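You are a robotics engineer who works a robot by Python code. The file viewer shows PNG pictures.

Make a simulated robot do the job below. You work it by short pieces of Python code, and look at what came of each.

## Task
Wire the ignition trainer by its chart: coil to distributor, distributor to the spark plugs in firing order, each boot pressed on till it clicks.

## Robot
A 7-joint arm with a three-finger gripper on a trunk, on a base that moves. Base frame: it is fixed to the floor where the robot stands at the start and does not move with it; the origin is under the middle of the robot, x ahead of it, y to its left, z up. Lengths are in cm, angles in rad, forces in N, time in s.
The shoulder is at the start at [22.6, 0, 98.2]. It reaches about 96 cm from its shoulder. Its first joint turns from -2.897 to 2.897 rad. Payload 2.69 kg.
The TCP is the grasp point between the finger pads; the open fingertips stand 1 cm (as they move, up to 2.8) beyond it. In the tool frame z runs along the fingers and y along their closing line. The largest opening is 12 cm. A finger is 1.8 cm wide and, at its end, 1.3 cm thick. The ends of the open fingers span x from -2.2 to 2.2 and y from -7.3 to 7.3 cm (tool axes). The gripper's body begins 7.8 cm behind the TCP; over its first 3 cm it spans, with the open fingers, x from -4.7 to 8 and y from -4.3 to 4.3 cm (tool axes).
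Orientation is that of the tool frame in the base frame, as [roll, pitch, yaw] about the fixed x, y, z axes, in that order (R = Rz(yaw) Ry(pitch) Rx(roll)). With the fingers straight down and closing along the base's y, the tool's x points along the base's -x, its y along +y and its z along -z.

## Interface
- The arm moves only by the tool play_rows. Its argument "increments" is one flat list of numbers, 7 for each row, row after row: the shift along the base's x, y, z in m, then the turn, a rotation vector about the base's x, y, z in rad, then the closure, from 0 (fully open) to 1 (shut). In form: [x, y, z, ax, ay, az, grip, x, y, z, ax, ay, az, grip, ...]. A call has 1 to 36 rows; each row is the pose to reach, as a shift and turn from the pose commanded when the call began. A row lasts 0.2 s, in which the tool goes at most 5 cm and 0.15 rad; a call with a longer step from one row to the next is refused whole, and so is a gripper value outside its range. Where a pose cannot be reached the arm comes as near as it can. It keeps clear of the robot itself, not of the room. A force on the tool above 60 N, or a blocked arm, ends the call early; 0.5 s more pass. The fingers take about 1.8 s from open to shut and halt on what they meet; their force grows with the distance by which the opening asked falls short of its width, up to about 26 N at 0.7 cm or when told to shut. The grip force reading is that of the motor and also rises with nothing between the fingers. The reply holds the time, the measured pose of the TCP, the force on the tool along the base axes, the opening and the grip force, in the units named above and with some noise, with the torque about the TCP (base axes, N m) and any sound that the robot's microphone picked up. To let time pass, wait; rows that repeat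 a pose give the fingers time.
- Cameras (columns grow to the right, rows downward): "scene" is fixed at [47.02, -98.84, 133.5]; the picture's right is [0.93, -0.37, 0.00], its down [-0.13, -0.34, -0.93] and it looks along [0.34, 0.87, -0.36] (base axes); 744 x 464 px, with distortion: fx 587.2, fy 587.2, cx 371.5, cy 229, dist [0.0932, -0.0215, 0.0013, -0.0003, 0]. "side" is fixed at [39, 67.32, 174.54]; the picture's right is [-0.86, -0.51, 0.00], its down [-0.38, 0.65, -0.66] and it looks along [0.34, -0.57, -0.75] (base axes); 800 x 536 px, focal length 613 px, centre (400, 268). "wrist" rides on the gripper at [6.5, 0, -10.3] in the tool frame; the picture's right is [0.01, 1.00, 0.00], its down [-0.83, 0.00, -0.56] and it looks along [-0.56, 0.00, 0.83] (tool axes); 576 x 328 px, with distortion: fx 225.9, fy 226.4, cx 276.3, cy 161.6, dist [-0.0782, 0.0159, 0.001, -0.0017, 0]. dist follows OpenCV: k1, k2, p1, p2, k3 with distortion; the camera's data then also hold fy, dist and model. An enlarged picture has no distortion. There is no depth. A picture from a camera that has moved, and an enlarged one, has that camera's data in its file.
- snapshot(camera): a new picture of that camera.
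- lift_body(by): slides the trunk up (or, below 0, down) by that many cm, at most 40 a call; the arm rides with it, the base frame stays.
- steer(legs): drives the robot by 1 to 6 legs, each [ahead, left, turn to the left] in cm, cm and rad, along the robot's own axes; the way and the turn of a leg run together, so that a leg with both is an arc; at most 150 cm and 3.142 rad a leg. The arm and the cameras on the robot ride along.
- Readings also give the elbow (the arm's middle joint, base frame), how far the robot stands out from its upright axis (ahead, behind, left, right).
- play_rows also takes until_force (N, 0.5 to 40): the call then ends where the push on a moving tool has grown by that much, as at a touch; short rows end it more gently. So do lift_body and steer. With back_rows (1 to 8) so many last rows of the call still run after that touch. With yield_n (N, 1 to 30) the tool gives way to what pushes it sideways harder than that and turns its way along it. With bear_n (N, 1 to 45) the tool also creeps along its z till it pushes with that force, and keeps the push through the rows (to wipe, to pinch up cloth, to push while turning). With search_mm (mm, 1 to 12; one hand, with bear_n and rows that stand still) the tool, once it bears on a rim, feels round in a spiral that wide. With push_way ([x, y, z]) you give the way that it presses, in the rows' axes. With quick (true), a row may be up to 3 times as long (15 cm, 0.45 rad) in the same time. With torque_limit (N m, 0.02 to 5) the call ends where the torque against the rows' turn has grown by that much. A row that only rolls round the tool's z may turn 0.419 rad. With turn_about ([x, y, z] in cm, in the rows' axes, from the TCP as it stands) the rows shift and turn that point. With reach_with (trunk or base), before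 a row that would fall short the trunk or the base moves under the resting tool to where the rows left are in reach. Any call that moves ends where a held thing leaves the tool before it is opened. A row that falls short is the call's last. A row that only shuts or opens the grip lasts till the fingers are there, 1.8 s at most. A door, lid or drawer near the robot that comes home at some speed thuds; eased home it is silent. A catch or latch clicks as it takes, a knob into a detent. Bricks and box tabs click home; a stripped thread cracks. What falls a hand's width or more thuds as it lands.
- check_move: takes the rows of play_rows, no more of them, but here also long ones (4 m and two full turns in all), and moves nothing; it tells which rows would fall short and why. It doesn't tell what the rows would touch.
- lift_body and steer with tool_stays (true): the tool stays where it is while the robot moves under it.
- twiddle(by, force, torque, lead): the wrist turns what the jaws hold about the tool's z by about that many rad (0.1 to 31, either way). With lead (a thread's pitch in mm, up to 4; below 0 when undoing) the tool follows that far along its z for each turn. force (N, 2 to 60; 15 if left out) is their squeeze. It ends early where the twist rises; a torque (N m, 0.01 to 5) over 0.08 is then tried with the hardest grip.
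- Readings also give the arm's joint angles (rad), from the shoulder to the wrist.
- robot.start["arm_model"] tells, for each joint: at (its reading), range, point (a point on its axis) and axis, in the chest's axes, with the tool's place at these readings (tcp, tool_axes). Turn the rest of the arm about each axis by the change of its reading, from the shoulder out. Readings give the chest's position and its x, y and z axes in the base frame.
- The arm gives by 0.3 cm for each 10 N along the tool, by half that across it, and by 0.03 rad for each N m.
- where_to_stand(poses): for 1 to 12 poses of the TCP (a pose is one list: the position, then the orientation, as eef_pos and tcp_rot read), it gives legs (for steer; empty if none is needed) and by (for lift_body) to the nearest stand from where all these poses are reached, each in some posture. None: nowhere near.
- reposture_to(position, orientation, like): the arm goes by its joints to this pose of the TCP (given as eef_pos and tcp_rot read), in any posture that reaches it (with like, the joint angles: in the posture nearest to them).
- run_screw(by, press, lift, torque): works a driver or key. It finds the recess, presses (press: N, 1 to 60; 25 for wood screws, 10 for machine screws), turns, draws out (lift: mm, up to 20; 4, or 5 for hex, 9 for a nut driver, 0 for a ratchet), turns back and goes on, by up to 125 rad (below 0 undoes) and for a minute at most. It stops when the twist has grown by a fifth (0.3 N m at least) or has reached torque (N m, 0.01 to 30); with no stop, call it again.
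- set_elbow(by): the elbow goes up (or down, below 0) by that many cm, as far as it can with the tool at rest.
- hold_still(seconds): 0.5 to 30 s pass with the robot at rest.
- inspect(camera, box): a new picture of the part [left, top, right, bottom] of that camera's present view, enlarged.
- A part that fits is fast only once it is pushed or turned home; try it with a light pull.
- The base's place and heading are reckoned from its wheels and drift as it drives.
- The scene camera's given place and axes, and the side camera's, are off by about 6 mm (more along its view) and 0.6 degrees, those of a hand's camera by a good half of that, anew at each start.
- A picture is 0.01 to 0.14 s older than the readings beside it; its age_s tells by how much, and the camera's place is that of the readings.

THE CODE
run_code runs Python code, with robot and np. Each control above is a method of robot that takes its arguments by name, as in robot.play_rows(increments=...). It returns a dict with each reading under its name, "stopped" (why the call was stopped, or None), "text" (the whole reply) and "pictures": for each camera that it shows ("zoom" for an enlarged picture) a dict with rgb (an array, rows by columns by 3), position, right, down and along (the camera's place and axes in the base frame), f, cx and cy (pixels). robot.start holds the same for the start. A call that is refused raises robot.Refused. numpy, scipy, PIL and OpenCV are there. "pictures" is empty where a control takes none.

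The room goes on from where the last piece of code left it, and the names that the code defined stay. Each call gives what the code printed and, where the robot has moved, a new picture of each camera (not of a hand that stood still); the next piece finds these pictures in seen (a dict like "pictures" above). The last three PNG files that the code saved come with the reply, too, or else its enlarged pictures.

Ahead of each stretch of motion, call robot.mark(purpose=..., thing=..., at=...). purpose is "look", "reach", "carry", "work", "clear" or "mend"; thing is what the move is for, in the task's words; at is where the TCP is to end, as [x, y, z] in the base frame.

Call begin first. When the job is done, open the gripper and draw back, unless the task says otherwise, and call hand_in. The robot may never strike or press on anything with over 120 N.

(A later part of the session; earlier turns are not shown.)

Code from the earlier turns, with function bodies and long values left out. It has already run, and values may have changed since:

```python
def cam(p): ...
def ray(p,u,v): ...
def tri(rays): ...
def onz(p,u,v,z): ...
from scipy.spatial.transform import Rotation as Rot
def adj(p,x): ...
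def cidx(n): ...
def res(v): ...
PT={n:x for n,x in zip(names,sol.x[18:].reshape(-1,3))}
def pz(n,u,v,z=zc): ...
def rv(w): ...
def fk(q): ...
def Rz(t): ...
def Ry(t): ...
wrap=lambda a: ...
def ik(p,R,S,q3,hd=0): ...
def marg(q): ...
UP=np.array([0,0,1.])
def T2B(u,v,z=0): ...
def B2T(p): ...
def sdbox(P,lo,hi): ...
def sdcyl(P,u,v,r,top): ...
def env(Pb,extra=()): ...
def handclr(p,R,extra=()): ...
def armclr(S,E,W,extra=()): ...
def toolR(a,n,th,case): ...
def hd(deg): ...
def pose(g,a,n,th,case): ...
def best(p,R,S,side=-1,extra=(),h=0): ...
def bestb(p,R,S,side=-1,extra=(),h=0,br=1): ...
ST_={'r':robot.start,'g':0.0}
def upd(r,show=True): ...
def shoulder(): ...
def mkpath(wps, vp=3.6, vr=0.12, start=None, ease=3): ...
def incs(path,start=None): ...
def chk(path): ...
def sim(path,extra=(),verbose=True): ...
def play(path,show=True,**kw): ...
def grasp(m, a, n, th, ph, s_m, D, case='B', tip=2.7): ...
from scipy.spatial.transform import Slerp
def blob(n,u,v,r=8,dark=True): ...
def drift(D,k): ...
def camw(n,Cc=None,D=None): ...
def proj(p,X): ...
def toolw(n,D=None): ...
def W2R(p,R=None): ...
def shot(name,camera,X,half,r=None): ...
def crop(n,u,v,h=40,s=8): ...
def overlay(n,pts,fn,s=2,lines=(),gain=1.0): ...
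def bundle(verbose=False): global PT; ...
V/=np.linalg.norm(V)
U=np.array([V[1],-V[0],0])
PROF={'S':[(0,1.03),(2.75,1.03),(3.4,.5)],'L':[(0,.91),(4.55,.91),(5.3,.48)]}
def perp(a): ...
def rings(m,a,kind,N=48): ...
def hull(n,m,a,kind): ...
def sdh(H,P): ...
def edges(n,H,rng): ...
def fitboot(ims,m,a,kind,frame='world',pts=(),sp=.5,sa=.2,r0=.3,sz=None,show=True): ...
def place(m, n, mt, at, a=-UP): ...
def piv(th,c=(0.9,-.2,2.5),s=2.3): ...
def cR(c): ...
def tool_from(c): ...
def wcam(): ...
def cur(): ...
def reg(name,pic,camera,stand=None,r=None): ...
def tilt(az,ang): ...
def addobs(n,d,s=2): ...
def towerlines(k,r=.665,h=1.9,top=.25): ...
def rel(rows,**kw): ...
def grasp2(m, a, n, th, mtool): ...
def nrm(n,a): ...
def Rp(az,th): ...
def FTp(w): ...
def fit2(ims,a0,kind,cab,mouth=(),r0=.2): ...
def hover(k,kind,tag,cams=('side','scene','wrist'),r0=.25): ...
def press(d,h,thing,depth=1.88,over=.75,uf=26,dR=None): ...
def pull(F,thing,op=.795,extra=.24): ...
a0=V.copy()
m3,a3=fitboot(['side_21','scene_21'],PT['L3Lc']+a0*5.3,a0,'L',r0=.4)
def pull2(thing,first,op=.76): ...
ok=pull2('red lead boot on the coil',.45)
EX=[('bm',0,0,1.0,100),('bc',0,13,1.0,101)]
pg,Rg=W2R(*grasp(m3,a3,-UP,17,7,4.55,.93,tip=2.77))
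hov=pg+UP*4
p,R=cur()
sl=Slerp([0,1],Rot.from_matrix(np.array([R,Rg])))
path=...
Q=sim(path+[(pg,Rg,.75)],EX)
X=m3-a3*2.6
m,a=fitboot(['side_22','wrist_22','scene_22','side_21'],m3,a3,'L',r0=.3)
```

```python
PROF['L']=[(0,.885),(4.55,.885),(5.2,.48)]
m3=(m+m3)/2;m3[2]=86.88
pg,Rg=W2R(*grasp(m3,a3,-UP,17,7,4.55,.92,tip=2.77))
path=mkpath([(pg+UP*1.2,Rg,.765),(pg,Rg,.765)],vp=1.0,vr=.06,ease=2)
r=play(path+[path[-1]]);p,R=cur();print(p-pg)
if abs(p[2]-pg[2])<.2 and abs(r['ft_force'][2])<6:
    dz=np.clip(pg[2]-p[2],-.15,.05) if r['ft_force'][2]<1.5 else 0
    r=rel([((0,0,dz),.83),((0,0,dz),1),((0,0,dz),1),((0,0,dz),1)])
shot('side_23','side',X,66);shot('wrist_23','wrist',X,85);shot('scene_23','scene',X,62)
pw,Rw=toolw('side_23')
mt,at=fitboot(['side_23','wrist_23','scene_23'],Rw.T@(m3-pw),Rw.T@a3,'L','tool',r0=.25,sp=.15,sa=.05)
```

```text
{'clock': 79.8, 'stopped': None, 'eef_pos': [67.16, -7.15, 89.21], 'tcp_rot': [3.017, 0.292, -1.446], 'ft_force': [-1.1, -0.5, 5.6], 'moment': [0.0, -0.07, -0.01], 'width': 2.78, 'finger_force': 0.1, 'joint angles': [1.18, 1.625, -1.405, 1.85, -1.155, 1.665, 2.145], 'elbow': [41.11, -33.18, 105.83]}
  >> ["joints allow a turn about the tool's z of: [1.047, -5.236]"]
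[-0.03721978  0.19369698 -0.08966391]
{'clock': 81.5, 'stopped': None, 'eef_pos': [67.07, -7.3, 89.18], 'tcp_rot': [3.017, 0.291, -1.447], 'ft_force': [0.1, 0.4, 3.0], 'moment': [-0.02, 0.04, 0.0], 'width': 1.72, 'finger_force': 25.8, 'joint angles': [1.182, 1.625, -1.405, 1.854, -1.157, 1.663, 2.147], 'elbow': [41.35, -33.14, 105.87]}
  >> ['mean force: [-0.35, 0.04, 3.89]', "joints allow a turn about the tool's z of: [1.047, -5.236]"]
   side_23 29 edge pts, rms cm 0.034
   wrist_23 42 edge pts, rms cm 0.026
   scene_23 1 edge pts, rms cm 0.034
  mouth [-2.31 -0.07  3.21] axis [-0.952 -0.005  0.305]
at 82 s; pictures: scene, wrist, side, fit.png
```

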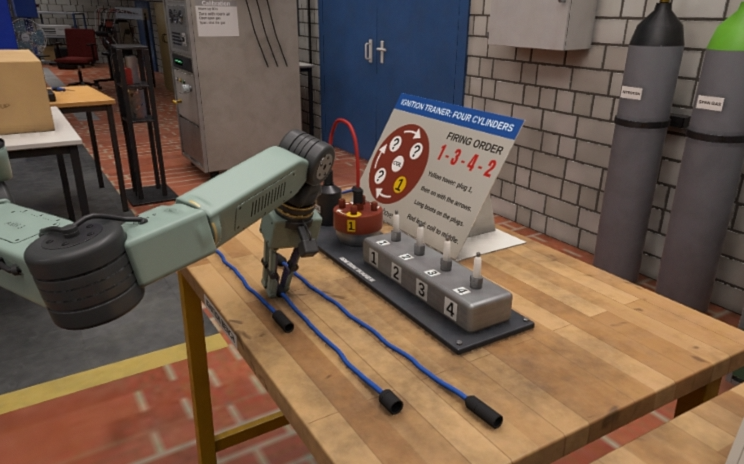

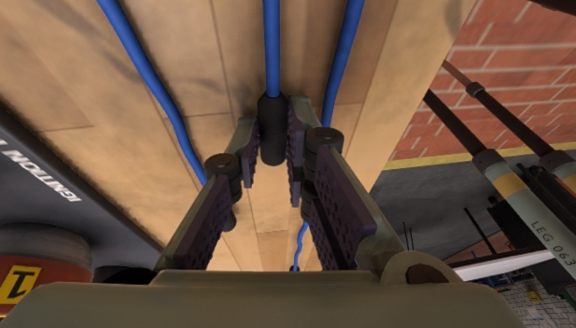

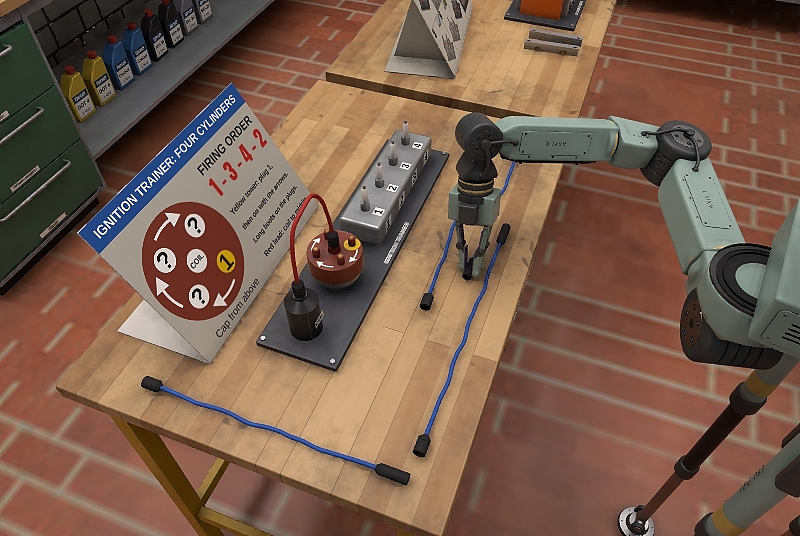

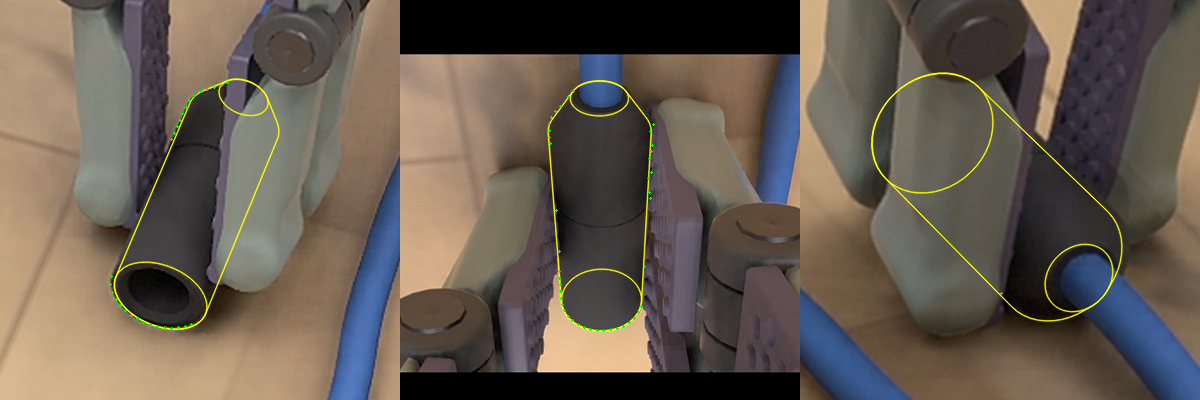

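```python
def bootpose(m,az,el,spin):
    # tail leans toward azimuth az at elevation el; spin 0 = hand pointing the way the lead bends, + = turned left of it seen from above
    e=np.radians(el);t=np.cos(e)*hd(az)+np.sin(e)*UP;b=np.sin(e)*hd(az)-np.cos(e)*UP
    n=rv(t*np.radians(spin))@b
    return place(m,n,mt,at,-t)
p,R=cur();print(np.degrees(Rot.from_matrix(bootpose(m3,270,0,-7)[1]@R.T).magnitude()))
for nf in(-20,-8):
    sp=nf+360-238
    W=[(m3+UP*3,270,3,5),(T2B(-19,-7.5,95),262,25,60),(T2B(-11,-9,99.5),248,48,sp-12),(T2B(-3,-13,100.2),238,72,sp),(PT['P1']+UP*.7,238,90,sp)]
    wps=[(*bootpose(*w),1) for w in W]
    path=mkpath(wps,vp=2.2,vr=.1);Q=sim(path,EX);print(Q[::4].round(1));print(chk(path))
```

```text
1.1937100807282668
29 rows; margin (-0.06, 15) hand (np.float64(5.7), 'table', 0) arm (np.float64(16.3), 'table', 20) max dq 0.15 q end [ 1.06  1.73 -1.5   2.1  -2.65  1.23  1.48]
[[ 1.2  1.6 -1.4  1.9 -1.2  1.6  2.1]
 [ 1.3  1.6 -1.3  2.1 -1.3  1.5  2.2]
 [ 1.5  1.7 -1.3  2.3 -1.5  1.2  2.2]
 [ 1.5  1.6 -1.3  2.6 -2.   1.2  2.3]
 [ 1.5  1.7 -1.4  2.6 -2.5  1.1  2.4]
 [ 1.3  1.8 -1.5  2.5 -2.8  1.1  2.2]
 [ 1.2  1.8 -1.5  2.2 -2.7  1.2  1.8]
 [ 1.1  1.7 -1.5  2.1 -2.6  1.2  1.5]]
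['would fall short: row 14, 15, 16, 17, 18 (row 14: joint 4 at its end (1 is at the shoulder); short by 0.5 cm and 0.087 rad; another posture of the arm reaches the last pose; with reach_with the robot looks for a place from which the rows are in reach)']
31 rows; margin (-0.08, 16) hand (np.float64(5.7), 'table', 0) arm (np.float64(12.7), 'table', 22) max dq 0.29 q end [ 1.17  1.56 -1.4   2.11 -2.59  1.01  1.17]
[[ 1.2  1.6 -1.4  1.9 -1.2  1.6  2.1]
 [ 1.3  1.6 -1.3  2.1 -1.3  1.5  2.2]
 [ 1.5  1.7 -1.3  2.3 -1.5  1.2  2.2]
 [ 1.5  1.6 -1.3  2.6 -2.   1.2  2.3]
 [ 1.5  1.5 -1.4  2.6 -2.5  1.1  2.3]
 [ 1.5  1.3 -1.5  2.5 -2.8  1.   1.9]
 [ 1.3  1.4 -1.4  2.3 -2.8  0.9  1.5]
 [ 1.2  1.5 -1.4  2.1 -2.6  1.   1.2]]
['would fall short: row 14, 15, 16, 17, 18, 19, 20, 21 (row 14: joint 4 at its end (1 is at the shoulder); short by 0.3 cm and 0.07 rad; another posture of the arm reaches the last pose; with reach_with the robot looks for a place from which the rows are in reach)']
at 82 s; pictures: scene, wrist, side
```

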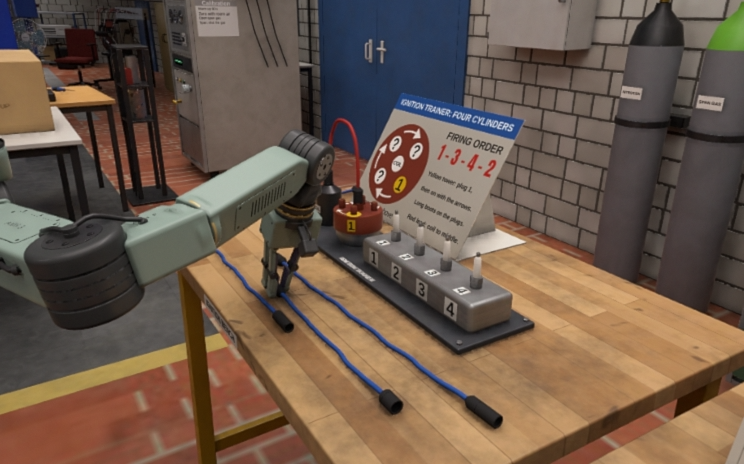

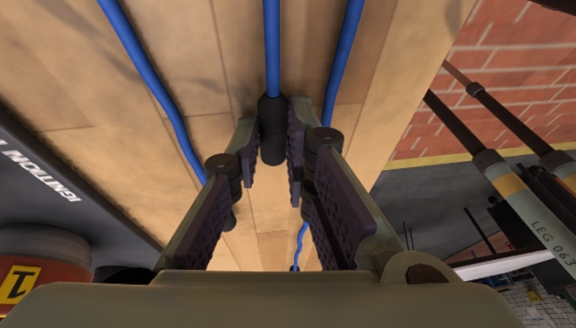

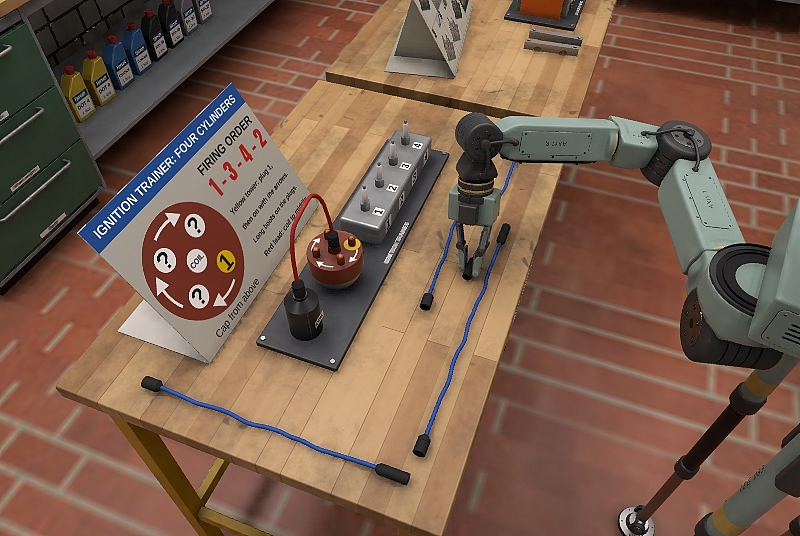

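```python
nf=-15;sp=nf+360-238
W=[(m3+UP*3+U*.7,269,3,4),(T2B(-14.5,-8.5,95.5),258,24,55),(T2B(-6.5,-11,100),245,48,sp-14),(T2B(-1.5,-13.4,100.2),238,72,sp),(PT['P1']+UP*.7,238,90,sp)]
wps=[(*bootpose(*w),1) for w in W]
path=mkpath(wps,vp=2.2,vr=.1);Q=sim(path,EX);print(Q[::4].round(1));c=chk(path);print(c)
if c[0].startswith('every'):
    robot.mark(purpose='carry',thing='long boot to spark plug 1',at=[float(x) for x in wps[-1][0]])
    r=play(path+[path[-1]]*2);m,a,mt2,at2=hover('P1','L','_24')
```

```text
29 rows; margin (0.01, 20) hand (np.float64(5.8), 'table', 0) arm (np.float64(15.5), 'table', 20) max dq 0.26 q end [ 1.12  1.74 -1.5   2.11 -2.63  1.1   1.44]
[[ 1.2  1.6 -1.4  1.9 -1.2  1.6  2.1]
 [ 1.3  1.6 -1.3  2.1 -1.3  1.5  2.2]
 [ 1.4  1.7 -1.3  2.3 -1.6  1.3  2.3]
 [ 1.3  1.6 -1.3  2.4 -2.1  1.3  2.4]
 [ 1.3  1.8 -1.5  2.4 -2.6  1.1  2.5]
 [ 1.3  1.6 -1.5  2.3 -2.8  1.1  2.1]
 [ 1.2  1.7 -1.5  2.2 -2.7  1.   1.7]
 [ 1.1  1.7 -1.5  2.1 -2.6  1.1  1.4]]
['every row is in reach']
{'clock': 87.8, 'stopped': None, 'eef_pos': [87.78, -5.55, 102.03], 'tcp_rot': [3.134, -1.261, -0.088], 'ft_force': [0.4, 0.3, -0.2], 'moment': [0.08, 0.01, -0.02], 'width': 1.72, 'finger_force': 25.9, 'joint angles': [1.126, 1.864, -1.569, 2.114, -2.615, 1.044, 1.562], 'elbow': [42.38, -30.66, 113.62]}
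  >> ['mean force: [-0.24, -0.32, -0.34]', "joints allow a turn about the tool's z of: [2.269, -4.887]"]
   side_24 28 edge pts, rms cm 0.036
   scene_24 26 edge pts, rms cm 0.03
   wrist_24 36 edge pts, rms cm 0.03
  mouth [89.99 -5.67 98.78] axis [-0.036  0.012 -0.999]
off [ 0.02 -0.02  0.77] tool [-2.37 -0.1   3.21] [-0.963 -0.011  0.269]
at 88 s; pictures: scene, wrist, side, fit.png, a.png
```

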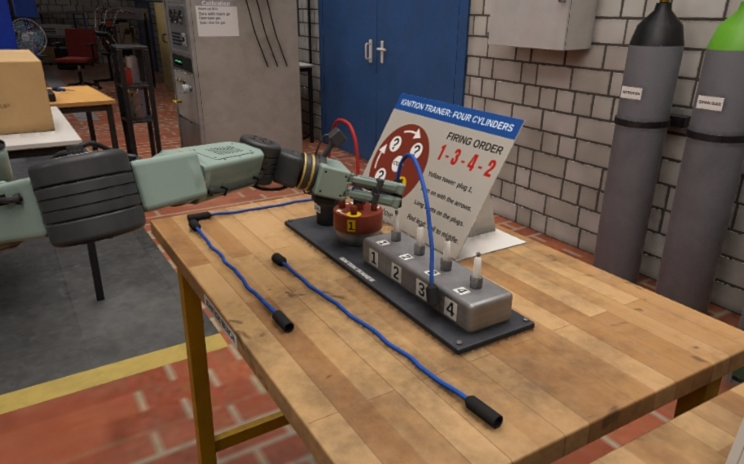

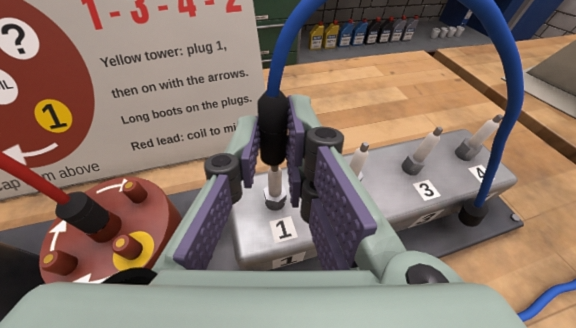

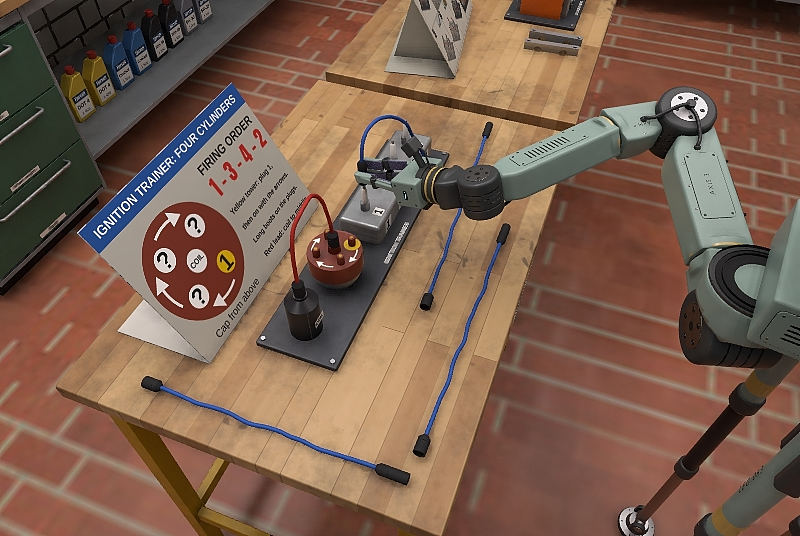

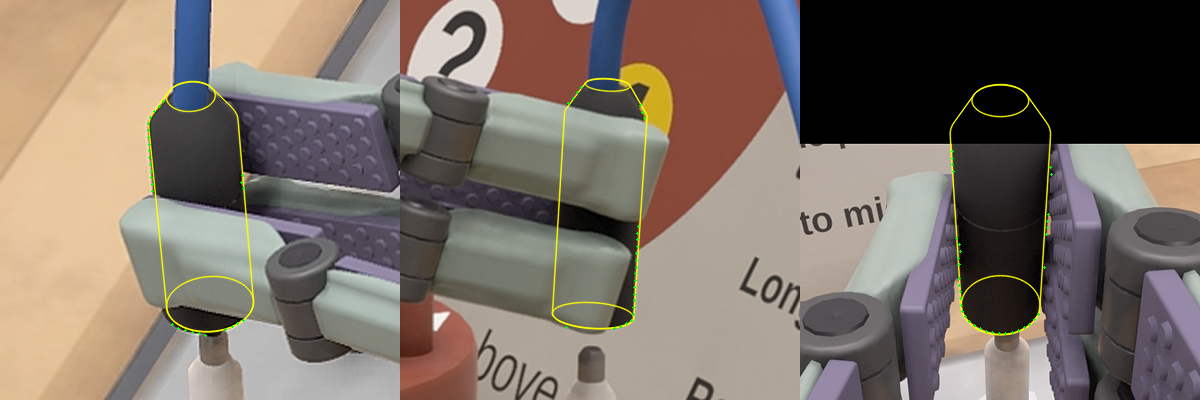

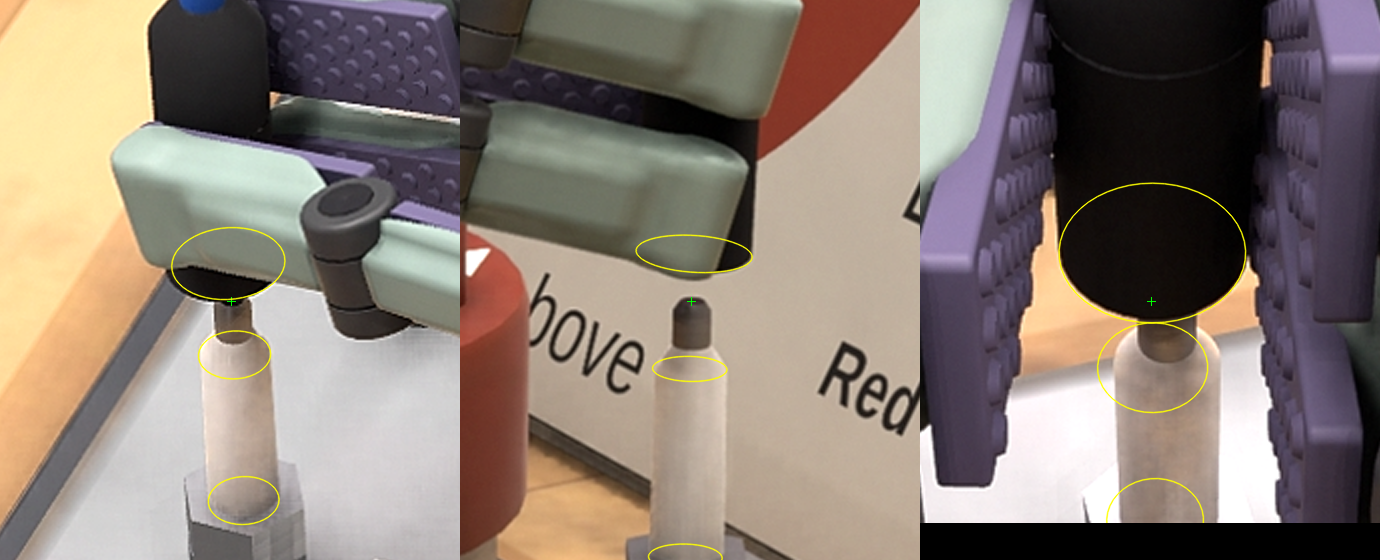

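```python
for c in('scene','side','wrist'):reg(c+'_24f',seen[c],c)
X,e=tri([ray(camw('wrist_24f'),473,213),ray(camw('scene_24f'),433,296)]);print(B2T(X),e)
shot('scene_24b','scene',X,62);shot('wrist_24b','wrist',X,60)
m_,a_=fitboot(['scene_24b','wrist_24b'],X-UP*1.6,tilt(250,-15),'S',r0=.5);print(B2T(m_),a_@U,a_@V)
print('block near face',B2T(pz('scene_p',418,407,87.25)),B2T(pz('scene_p',91,178,87.25)),B2T(pz('scene_p',541,369,87.25)))
overlay('scene_24b',[],'a.png',1);overlay('wrist_24b',[],'b.png',1)
```

```text
[ -6.16416297 -33.69720418  90.867983  ] [np.float64(0.07964940825276368), np.float64(0.07964940825276134)]
   scene_24b 33 edge pts, rms cm 0.024
   wrist_24b 49 edge pts, rms cm 0.03
  mouth [ 87.02 -26.54  89.64] axis [-0.098 -0.391 -0.915]
[ -6.34083152 -34.10100535  89.63629533] -0.1608992711913994 -0.36986782239207733
block near face [ -4.01310683 -40.33564222  87.25      ] [-3.6723687  -8.43230105 87.25      ] [  3.78965796 -40.66646807  87.25      ]
at 88 s; pictures: fit.png, a.png, b.png
```

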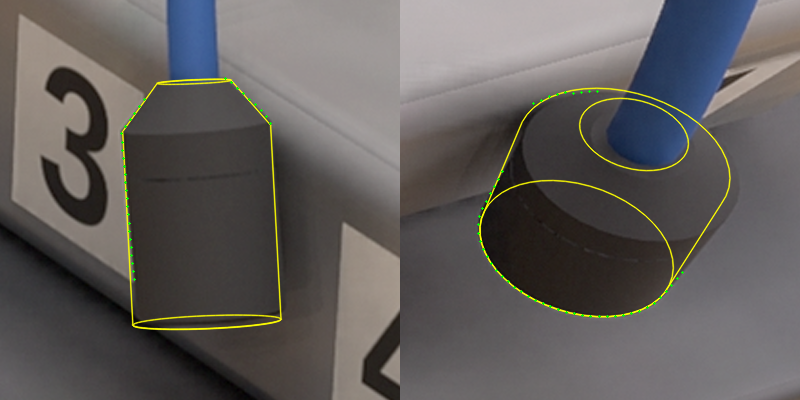

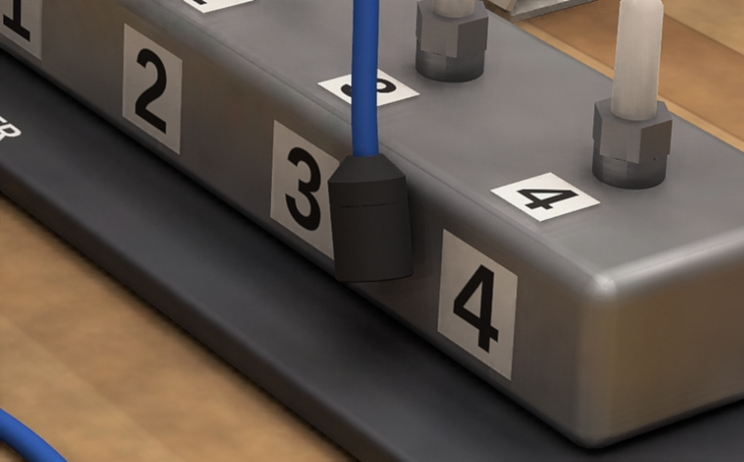

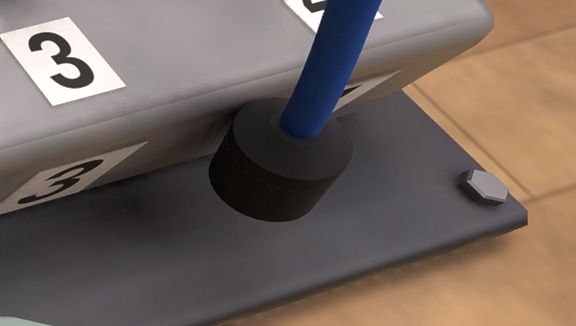

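```python
def press(d,h,thing,depth=1.88,over=.75,uf=26,a=None,step=.27):
    p,R=cur();d=np.array(d,float);tot=h+depth+over
    robot.mark(purpose='work',thing=thing,at=[float(x) for x in p+d-UP*(h+depth)])
    ks=np.r_[min(.15,h/2),np.linspace(min(.15,h/2),tot,int(np.ceil(tot/step))+1)[1:]]
    R2=R
    if a is not None:
        dR=rv(np.cross(a,-UP));R2=dR@R;d=d+R@mt-R2@mt
    path=[(p+d-UP*k,R2,1) for k in ks];z0=ST_['r']['eef_pos'][2];r=play(path+[path[-1]],until_force=uf)
    print('sank',round(z0-r['eef_pos'][2],2),'of',round(h+depth,2));return r
r=press(-V*.14-U*.04,.75,'press the long boot on spark plug 1',depth=3.9,over=.6,uf=18,a=np.array([-.025,.008,-1]))
X=PT['P1'];shot('scene_25','scene',X,62);shot('wrist_25','wrist',X,90)
```

```text
{'clock': 92.6, 'stopped': "stopped in row 21: the force on the tool changed by as much as was asked; the commanded pose now lies on the row's line, as far along as the tool got", 'eef_pos': [87.6, -5.54, 98.18], 'tcp_rot': [3.106, -1.298, -0.06], 'ft_force': [-0.8, 0.6, 2.7], 'moment': [0.02, -0.06, 0.04], 'width': 1.72, 'finger_force': 25.9, 'joint angles': [1.117, 1.766, -1.644, 2.14, -2.793, 1.075, 1.606], 'elbow': [42.89, -31.62, 110.01]}
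  >> ["joints allow a turn about the tool's z of: [2.094, -5.061]", 'heard: snap', "stopped in row 21: the force on the tool changed by as much as was asked; the commanded pose now lies on the row's line, as far along as the tool got"]
sank 3.85 of 4.65
at 93 s; pictures: scene, wrist, side, 311_zoom.png, 314_zoom.png
```

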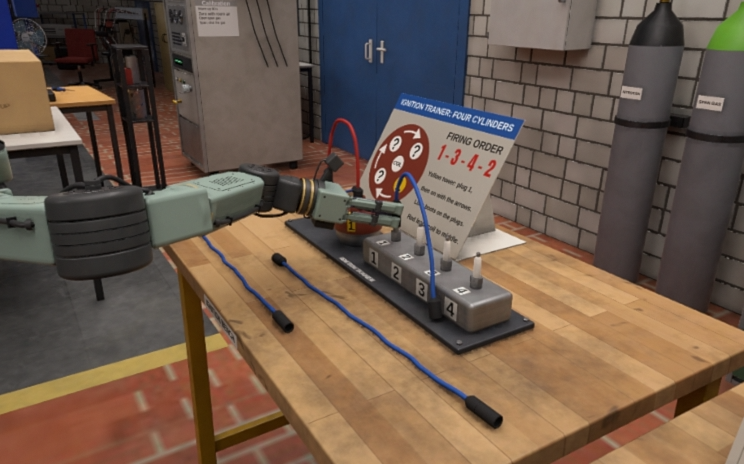

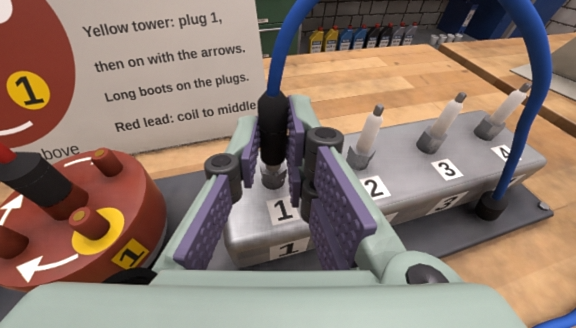

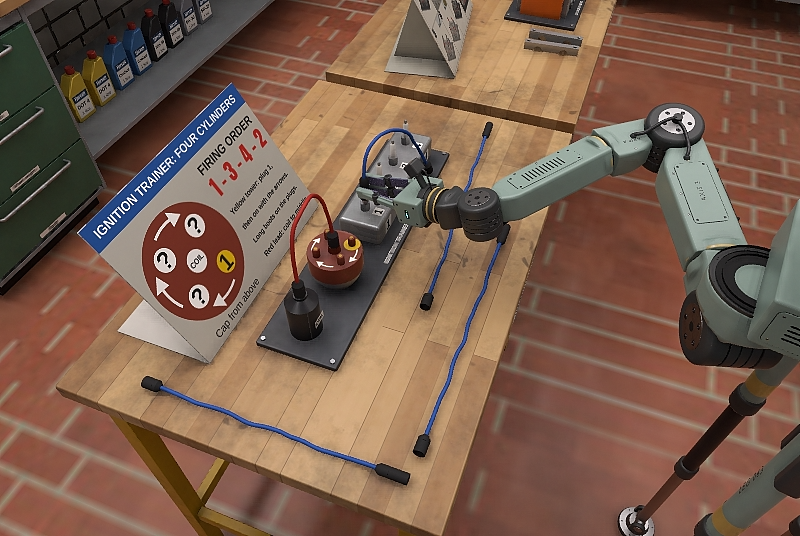

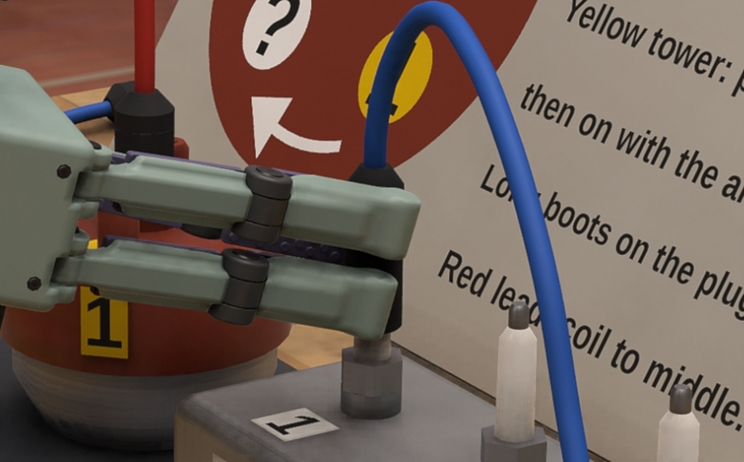

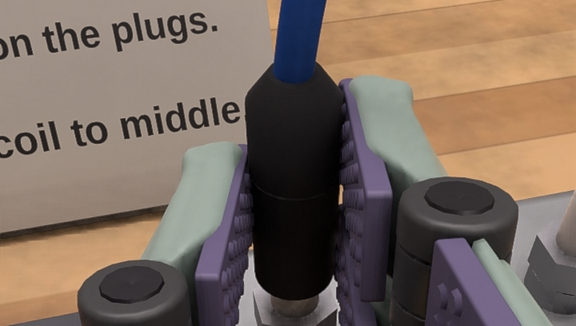

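```python
ok=pull2('long boot on spark plug 1',.42,.76);print(ok)
X=T2B(-6.4,-34.5,88.8)
shot('scene_26','scene',X,62);shot('wrist_26','wrist',X,60);shot('side_26','side',X,66)
```

```text
{'clock': 93.4, 'stopped': None, 'eef_pos': [87.64, -5.53, 98.22], 'tcp_rot': [3.094, -1.282, -0.048], 'ft_force': [-1.0, -0.3, -5.7], 'moment': [0.08, 0.09, 0.04], 'width': 1.72, 'finger_force': 25.7, 'joint angles': [1.117, 1.778, -1.639, 2.136, -2.761, 1.072, 1.592], 'elbow': [42.98, -31.41, 110.36]}
  >> ['mean force: [-0.72, 0.39, -4.2]', "joints allow a turn about the tool's z of: [2.094, -4.887]"]
{'clock': 94.5, 'stopped': None, 'eef_pos': [87.62, -5.75, 97.95], 'tcp_rot': [3.092, -1.283, -0.043], 'ft_force': [-0.2, 0.0, 1.0], 'moment': [-0.01, 0.01, 0.0], 'width': 2.83, 'finger_force': 0.0, 'joint angles': [1.115, 1.775, -1.641, 2.133, -2.766, 1.07, 1.59], 'elbow': [42.95, -31.55, 110.04]}
  >> ['mean force: [-0.08, 0.03, -0.15]', "joints allow a turn about the tool's z of: [2.094, -5.061]"]
True
at 95 s; pictures: scene, wrist, side, 320_zoom.png, 323_zoom.png, 325_zoom.png
```

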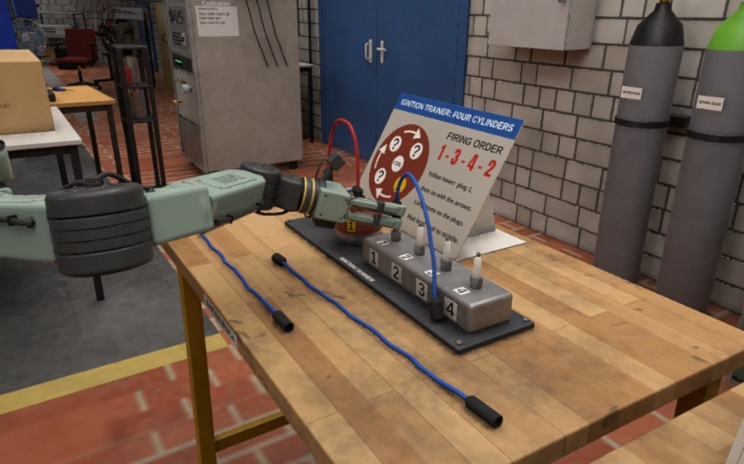

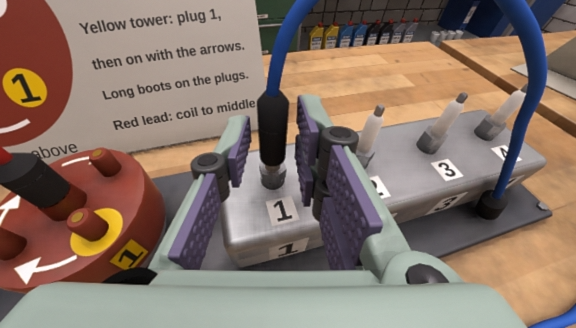

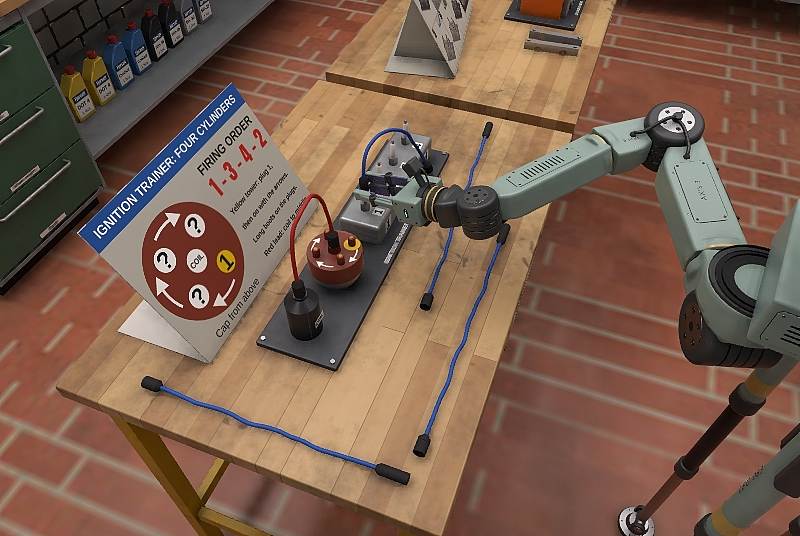

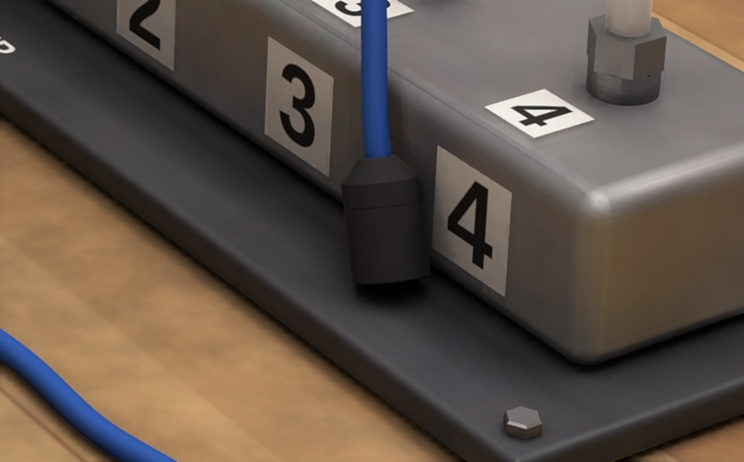

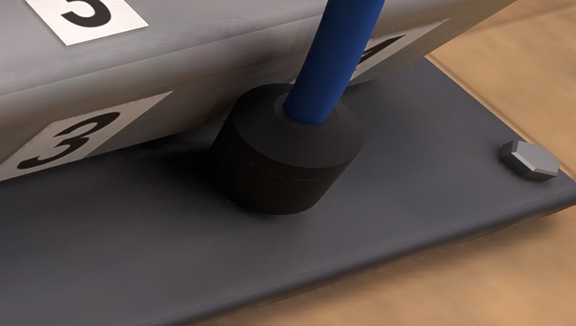

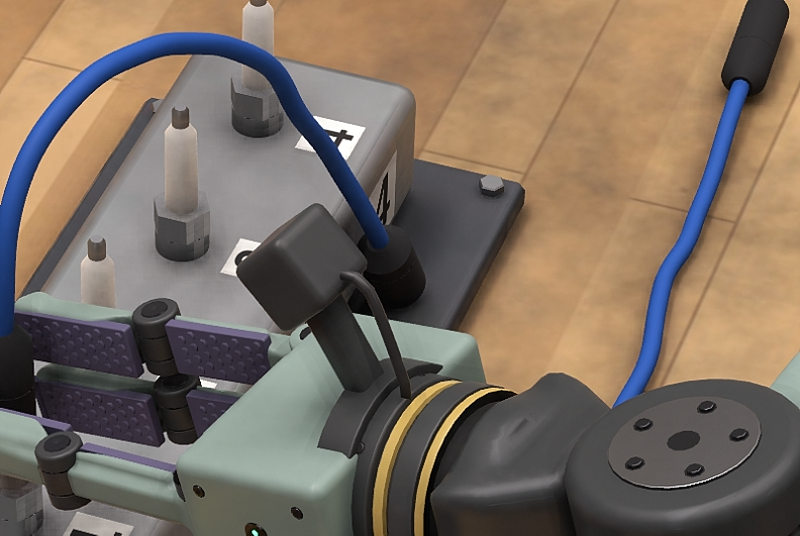

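```python
mF,aF=fit2(['scene_26','wrist_26','side_26'],tilt(75,22),'S',{'scene_26':(378,157),'wrist_26':(307,107),'side_26':(377,240)},{'scene_26':(391,281),'wrist_26':(265,173)},r0=.12)
print(aF@U,aF@V)
_env=env
def env(Pb,extra=()):
    D=_env(Pb,extra);P=B2T(Pb)
    D['block']=sdbox(P,(-4.1,-41,80),(4.1,-8.2,92.25));D['plate']=sdbox(P,(-8.6,-44.3,80),(6.5,19.1,87.25))
    D['dist']=np.minimum(sdcyl(P,0,0,4.9,94.1),sdcyl(P,0,0,1.1,98.8))
    D['coil']=np.minimum(sdcyl(P,0,13,2.75,95.2),sdcyl(P,0,13,1.2,99.6))
    D['plugs']=np.min([sdcyl(P,0,v,.7,98.05) for v in(-13.95,-21.5,-29,-36.5)],0)
    return D
EX=[('bm',0,0,.4,106),('bc',0,13,.4,106),('b1',0,-13.95,.9,103)]
aS=aF*.8-UP*.2;aS/=np.linalg.norm(aS)
pg,Rg=grasp2(mF,aS,nrm(hd(-2),aS),15,(-2.45,0,2.85));print(B2T(pg+FTp(3.0)@Rg.T).round(1),handclr(pg,Rg))
p,R=cur();pre=pg-Rg[:,2]*4.5+UP*.7;sl=Slerp([0,1],Rot.from_matrix(np.array([R,Rg])))
path=mkpath([(p-R[:,2]*4,R@Ry(-.03),.74),(W2R(T2B(-11,-19,98)),sl(.4).as_matrix(),.72),(W2R(T2B(-13.5,-30,94.5)),sl(.9).as_matrix(),.72),(pre,Rg,.72)],vp=2.6,vr=.1)
Q=sim(path+[(pg,Rg,.75)],EX);print(Q[::3].round(1));print(chk(path+[(pg,Rg,.75)]),pg)
```

```text
scene_26 0 edge pts, rms cm None
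   wrist_26 28 edge pts, rms cm 0.025
   side_26 6 edge pts, rms cm 0.04
  mouth [ 87.14 -27.56  87.68] axis [-0.055 -0.424 -0.904]
  T [ -6.38 -35.13  87.68] tool [-9.78 21.74  4.69] [-0.876  0.414  0.247]
-0.12340919501887514 -0.40954089122068216
[[ -6.3 -36.5  88.4]
 [ -6.4 -37.7  88.9]
 [ -4.8 -35.1  92.3]
 [ -4.8 -36.3  92.8]
 [ -5.8 -33.3  88.6]
 [ -5.8 -32.   88.1]
 [ -5.2 -32.7  90.2]
 [ -5.1 -31.5  89.7]] (np.float64(2.2), 'table')
15 rows; margin (0.11, 0) hand (np.float64(2.2), 'table', 14) arm (np.float64(7.4), 'table', 14) max dq 0.14 q end [ 1.55  1.56 -1.69  1.93 -2.62  0.43  0.72]
[[ 1.1  1.8 -1.6  2.1 -2.8  1.1  1.6]
 [ 1.3  1.8 -1.6  2.3 -2.7  1.1  1.6]
 [ 1.5  1.7 -1.6  2.3 -2.8  0.9  1.3]
 [ 1.6  1.7 -1.6  2.2 -2.7  0.6  1. ]
 [ 1.7  1.7 -1.7  2.1 -2.6  0.4  0.8]]
['every row is in reach'] [ 85.26554733 -26.71699311  90.76712404]
at 95 s; pictures: scene, wrist, side, fit.png
```

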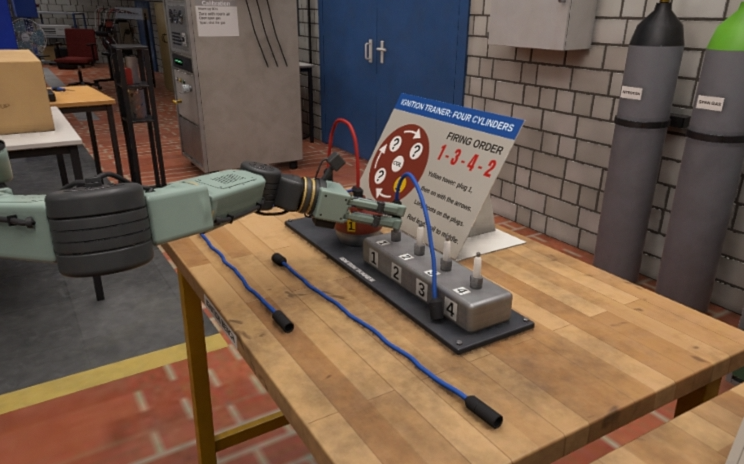

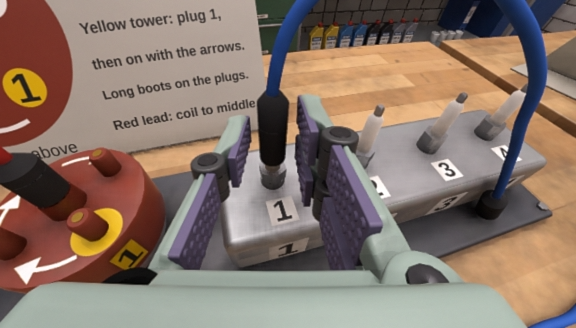

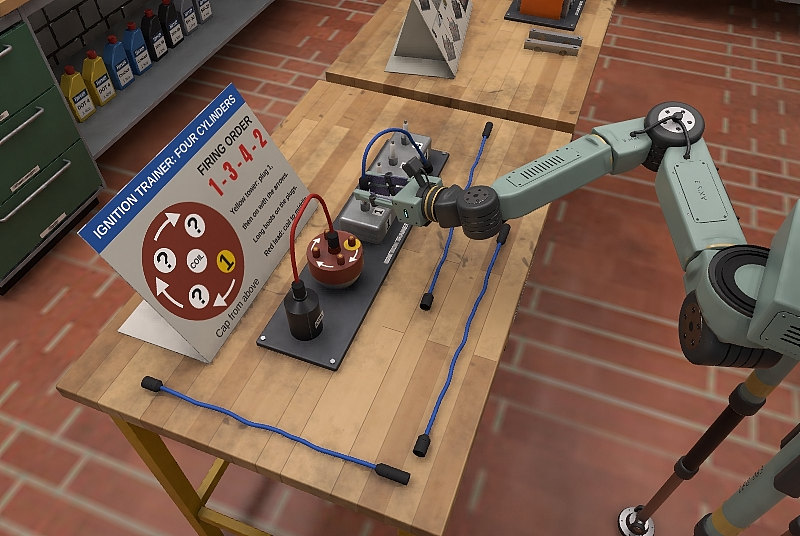

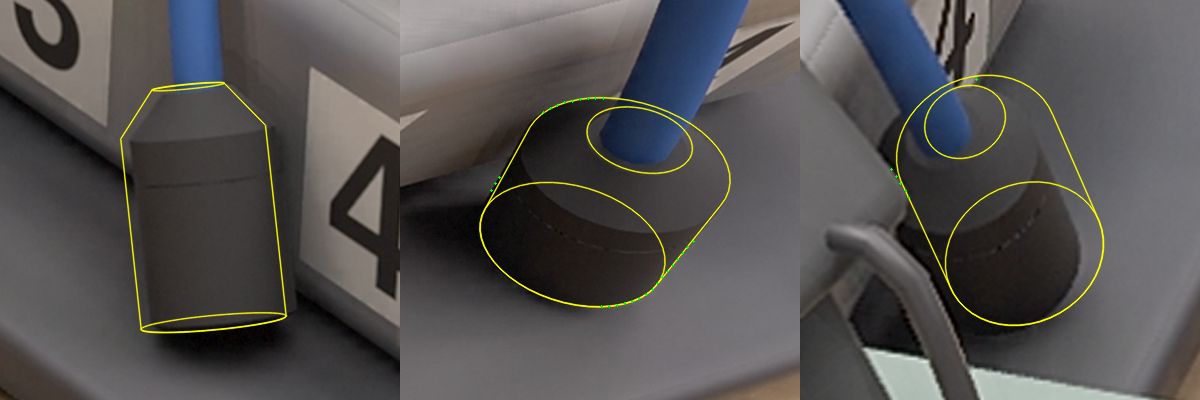

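```python
shot('wrist_26p','wrist',T2B(0,-29,97),100)
robot.mark(purpose='reach',thing='lead for plug 1, short boot',at=[float(x) for x in pg])
r=play(path)
X=mF-aF*1.6
shot('scene_27','scene',X-U*2,62);shot('wrist_27','wrist',X,75);shot('side_27','side',X-U*2,66);shot('wrist_27b','wrist',PT['boltNear4'],60)
pw,Rw=toolw('side_27');w=ST_['r']['width']/2
tp=[pw+Rw@np.array(x) for x in[(2.2,w,2.75),(.4,w,2.75),(-.4,w,2.75),(-2.2,w,2.75),(.9,-w,2.75),(-.9,-w,2.75)]]
overlay('wrist_26p',[PT[k] for k in('P2','P3','P4')],'a.png');overlay('wrist_27',tp,'b.png',lines=rings(mF,aF,'S'),gain=1.5);overlay('scene_27',tp+[PT['boltNear4']],'c.png',lines=rings(mF,aF,'S'),gain=1.4)
```

```text
{'clock': 97.7, 'stopped': None, 'eef_pos': [80.86, -26.76, 92.88], 'tcp_rot': [2.342, -1.089, 0.87], 'ft_force': [0.0, 0.3, 1.0], 'moment': [-0.01, -0.03, 0.03], 'width': 3.25, 'finger_force': 0.2, 'joint angles': [1.672, 1.588, -1.662, 2.063, -2.553, 0.438, 0.677], 'elbow': [23.71, -37.33, 103.74]}
  >> ["joints allow a turn about the tool's z of: [3.491, -4.014]"]
at 98 s; pictures: scene, wrist, side, a.png, b.png, c.png
```

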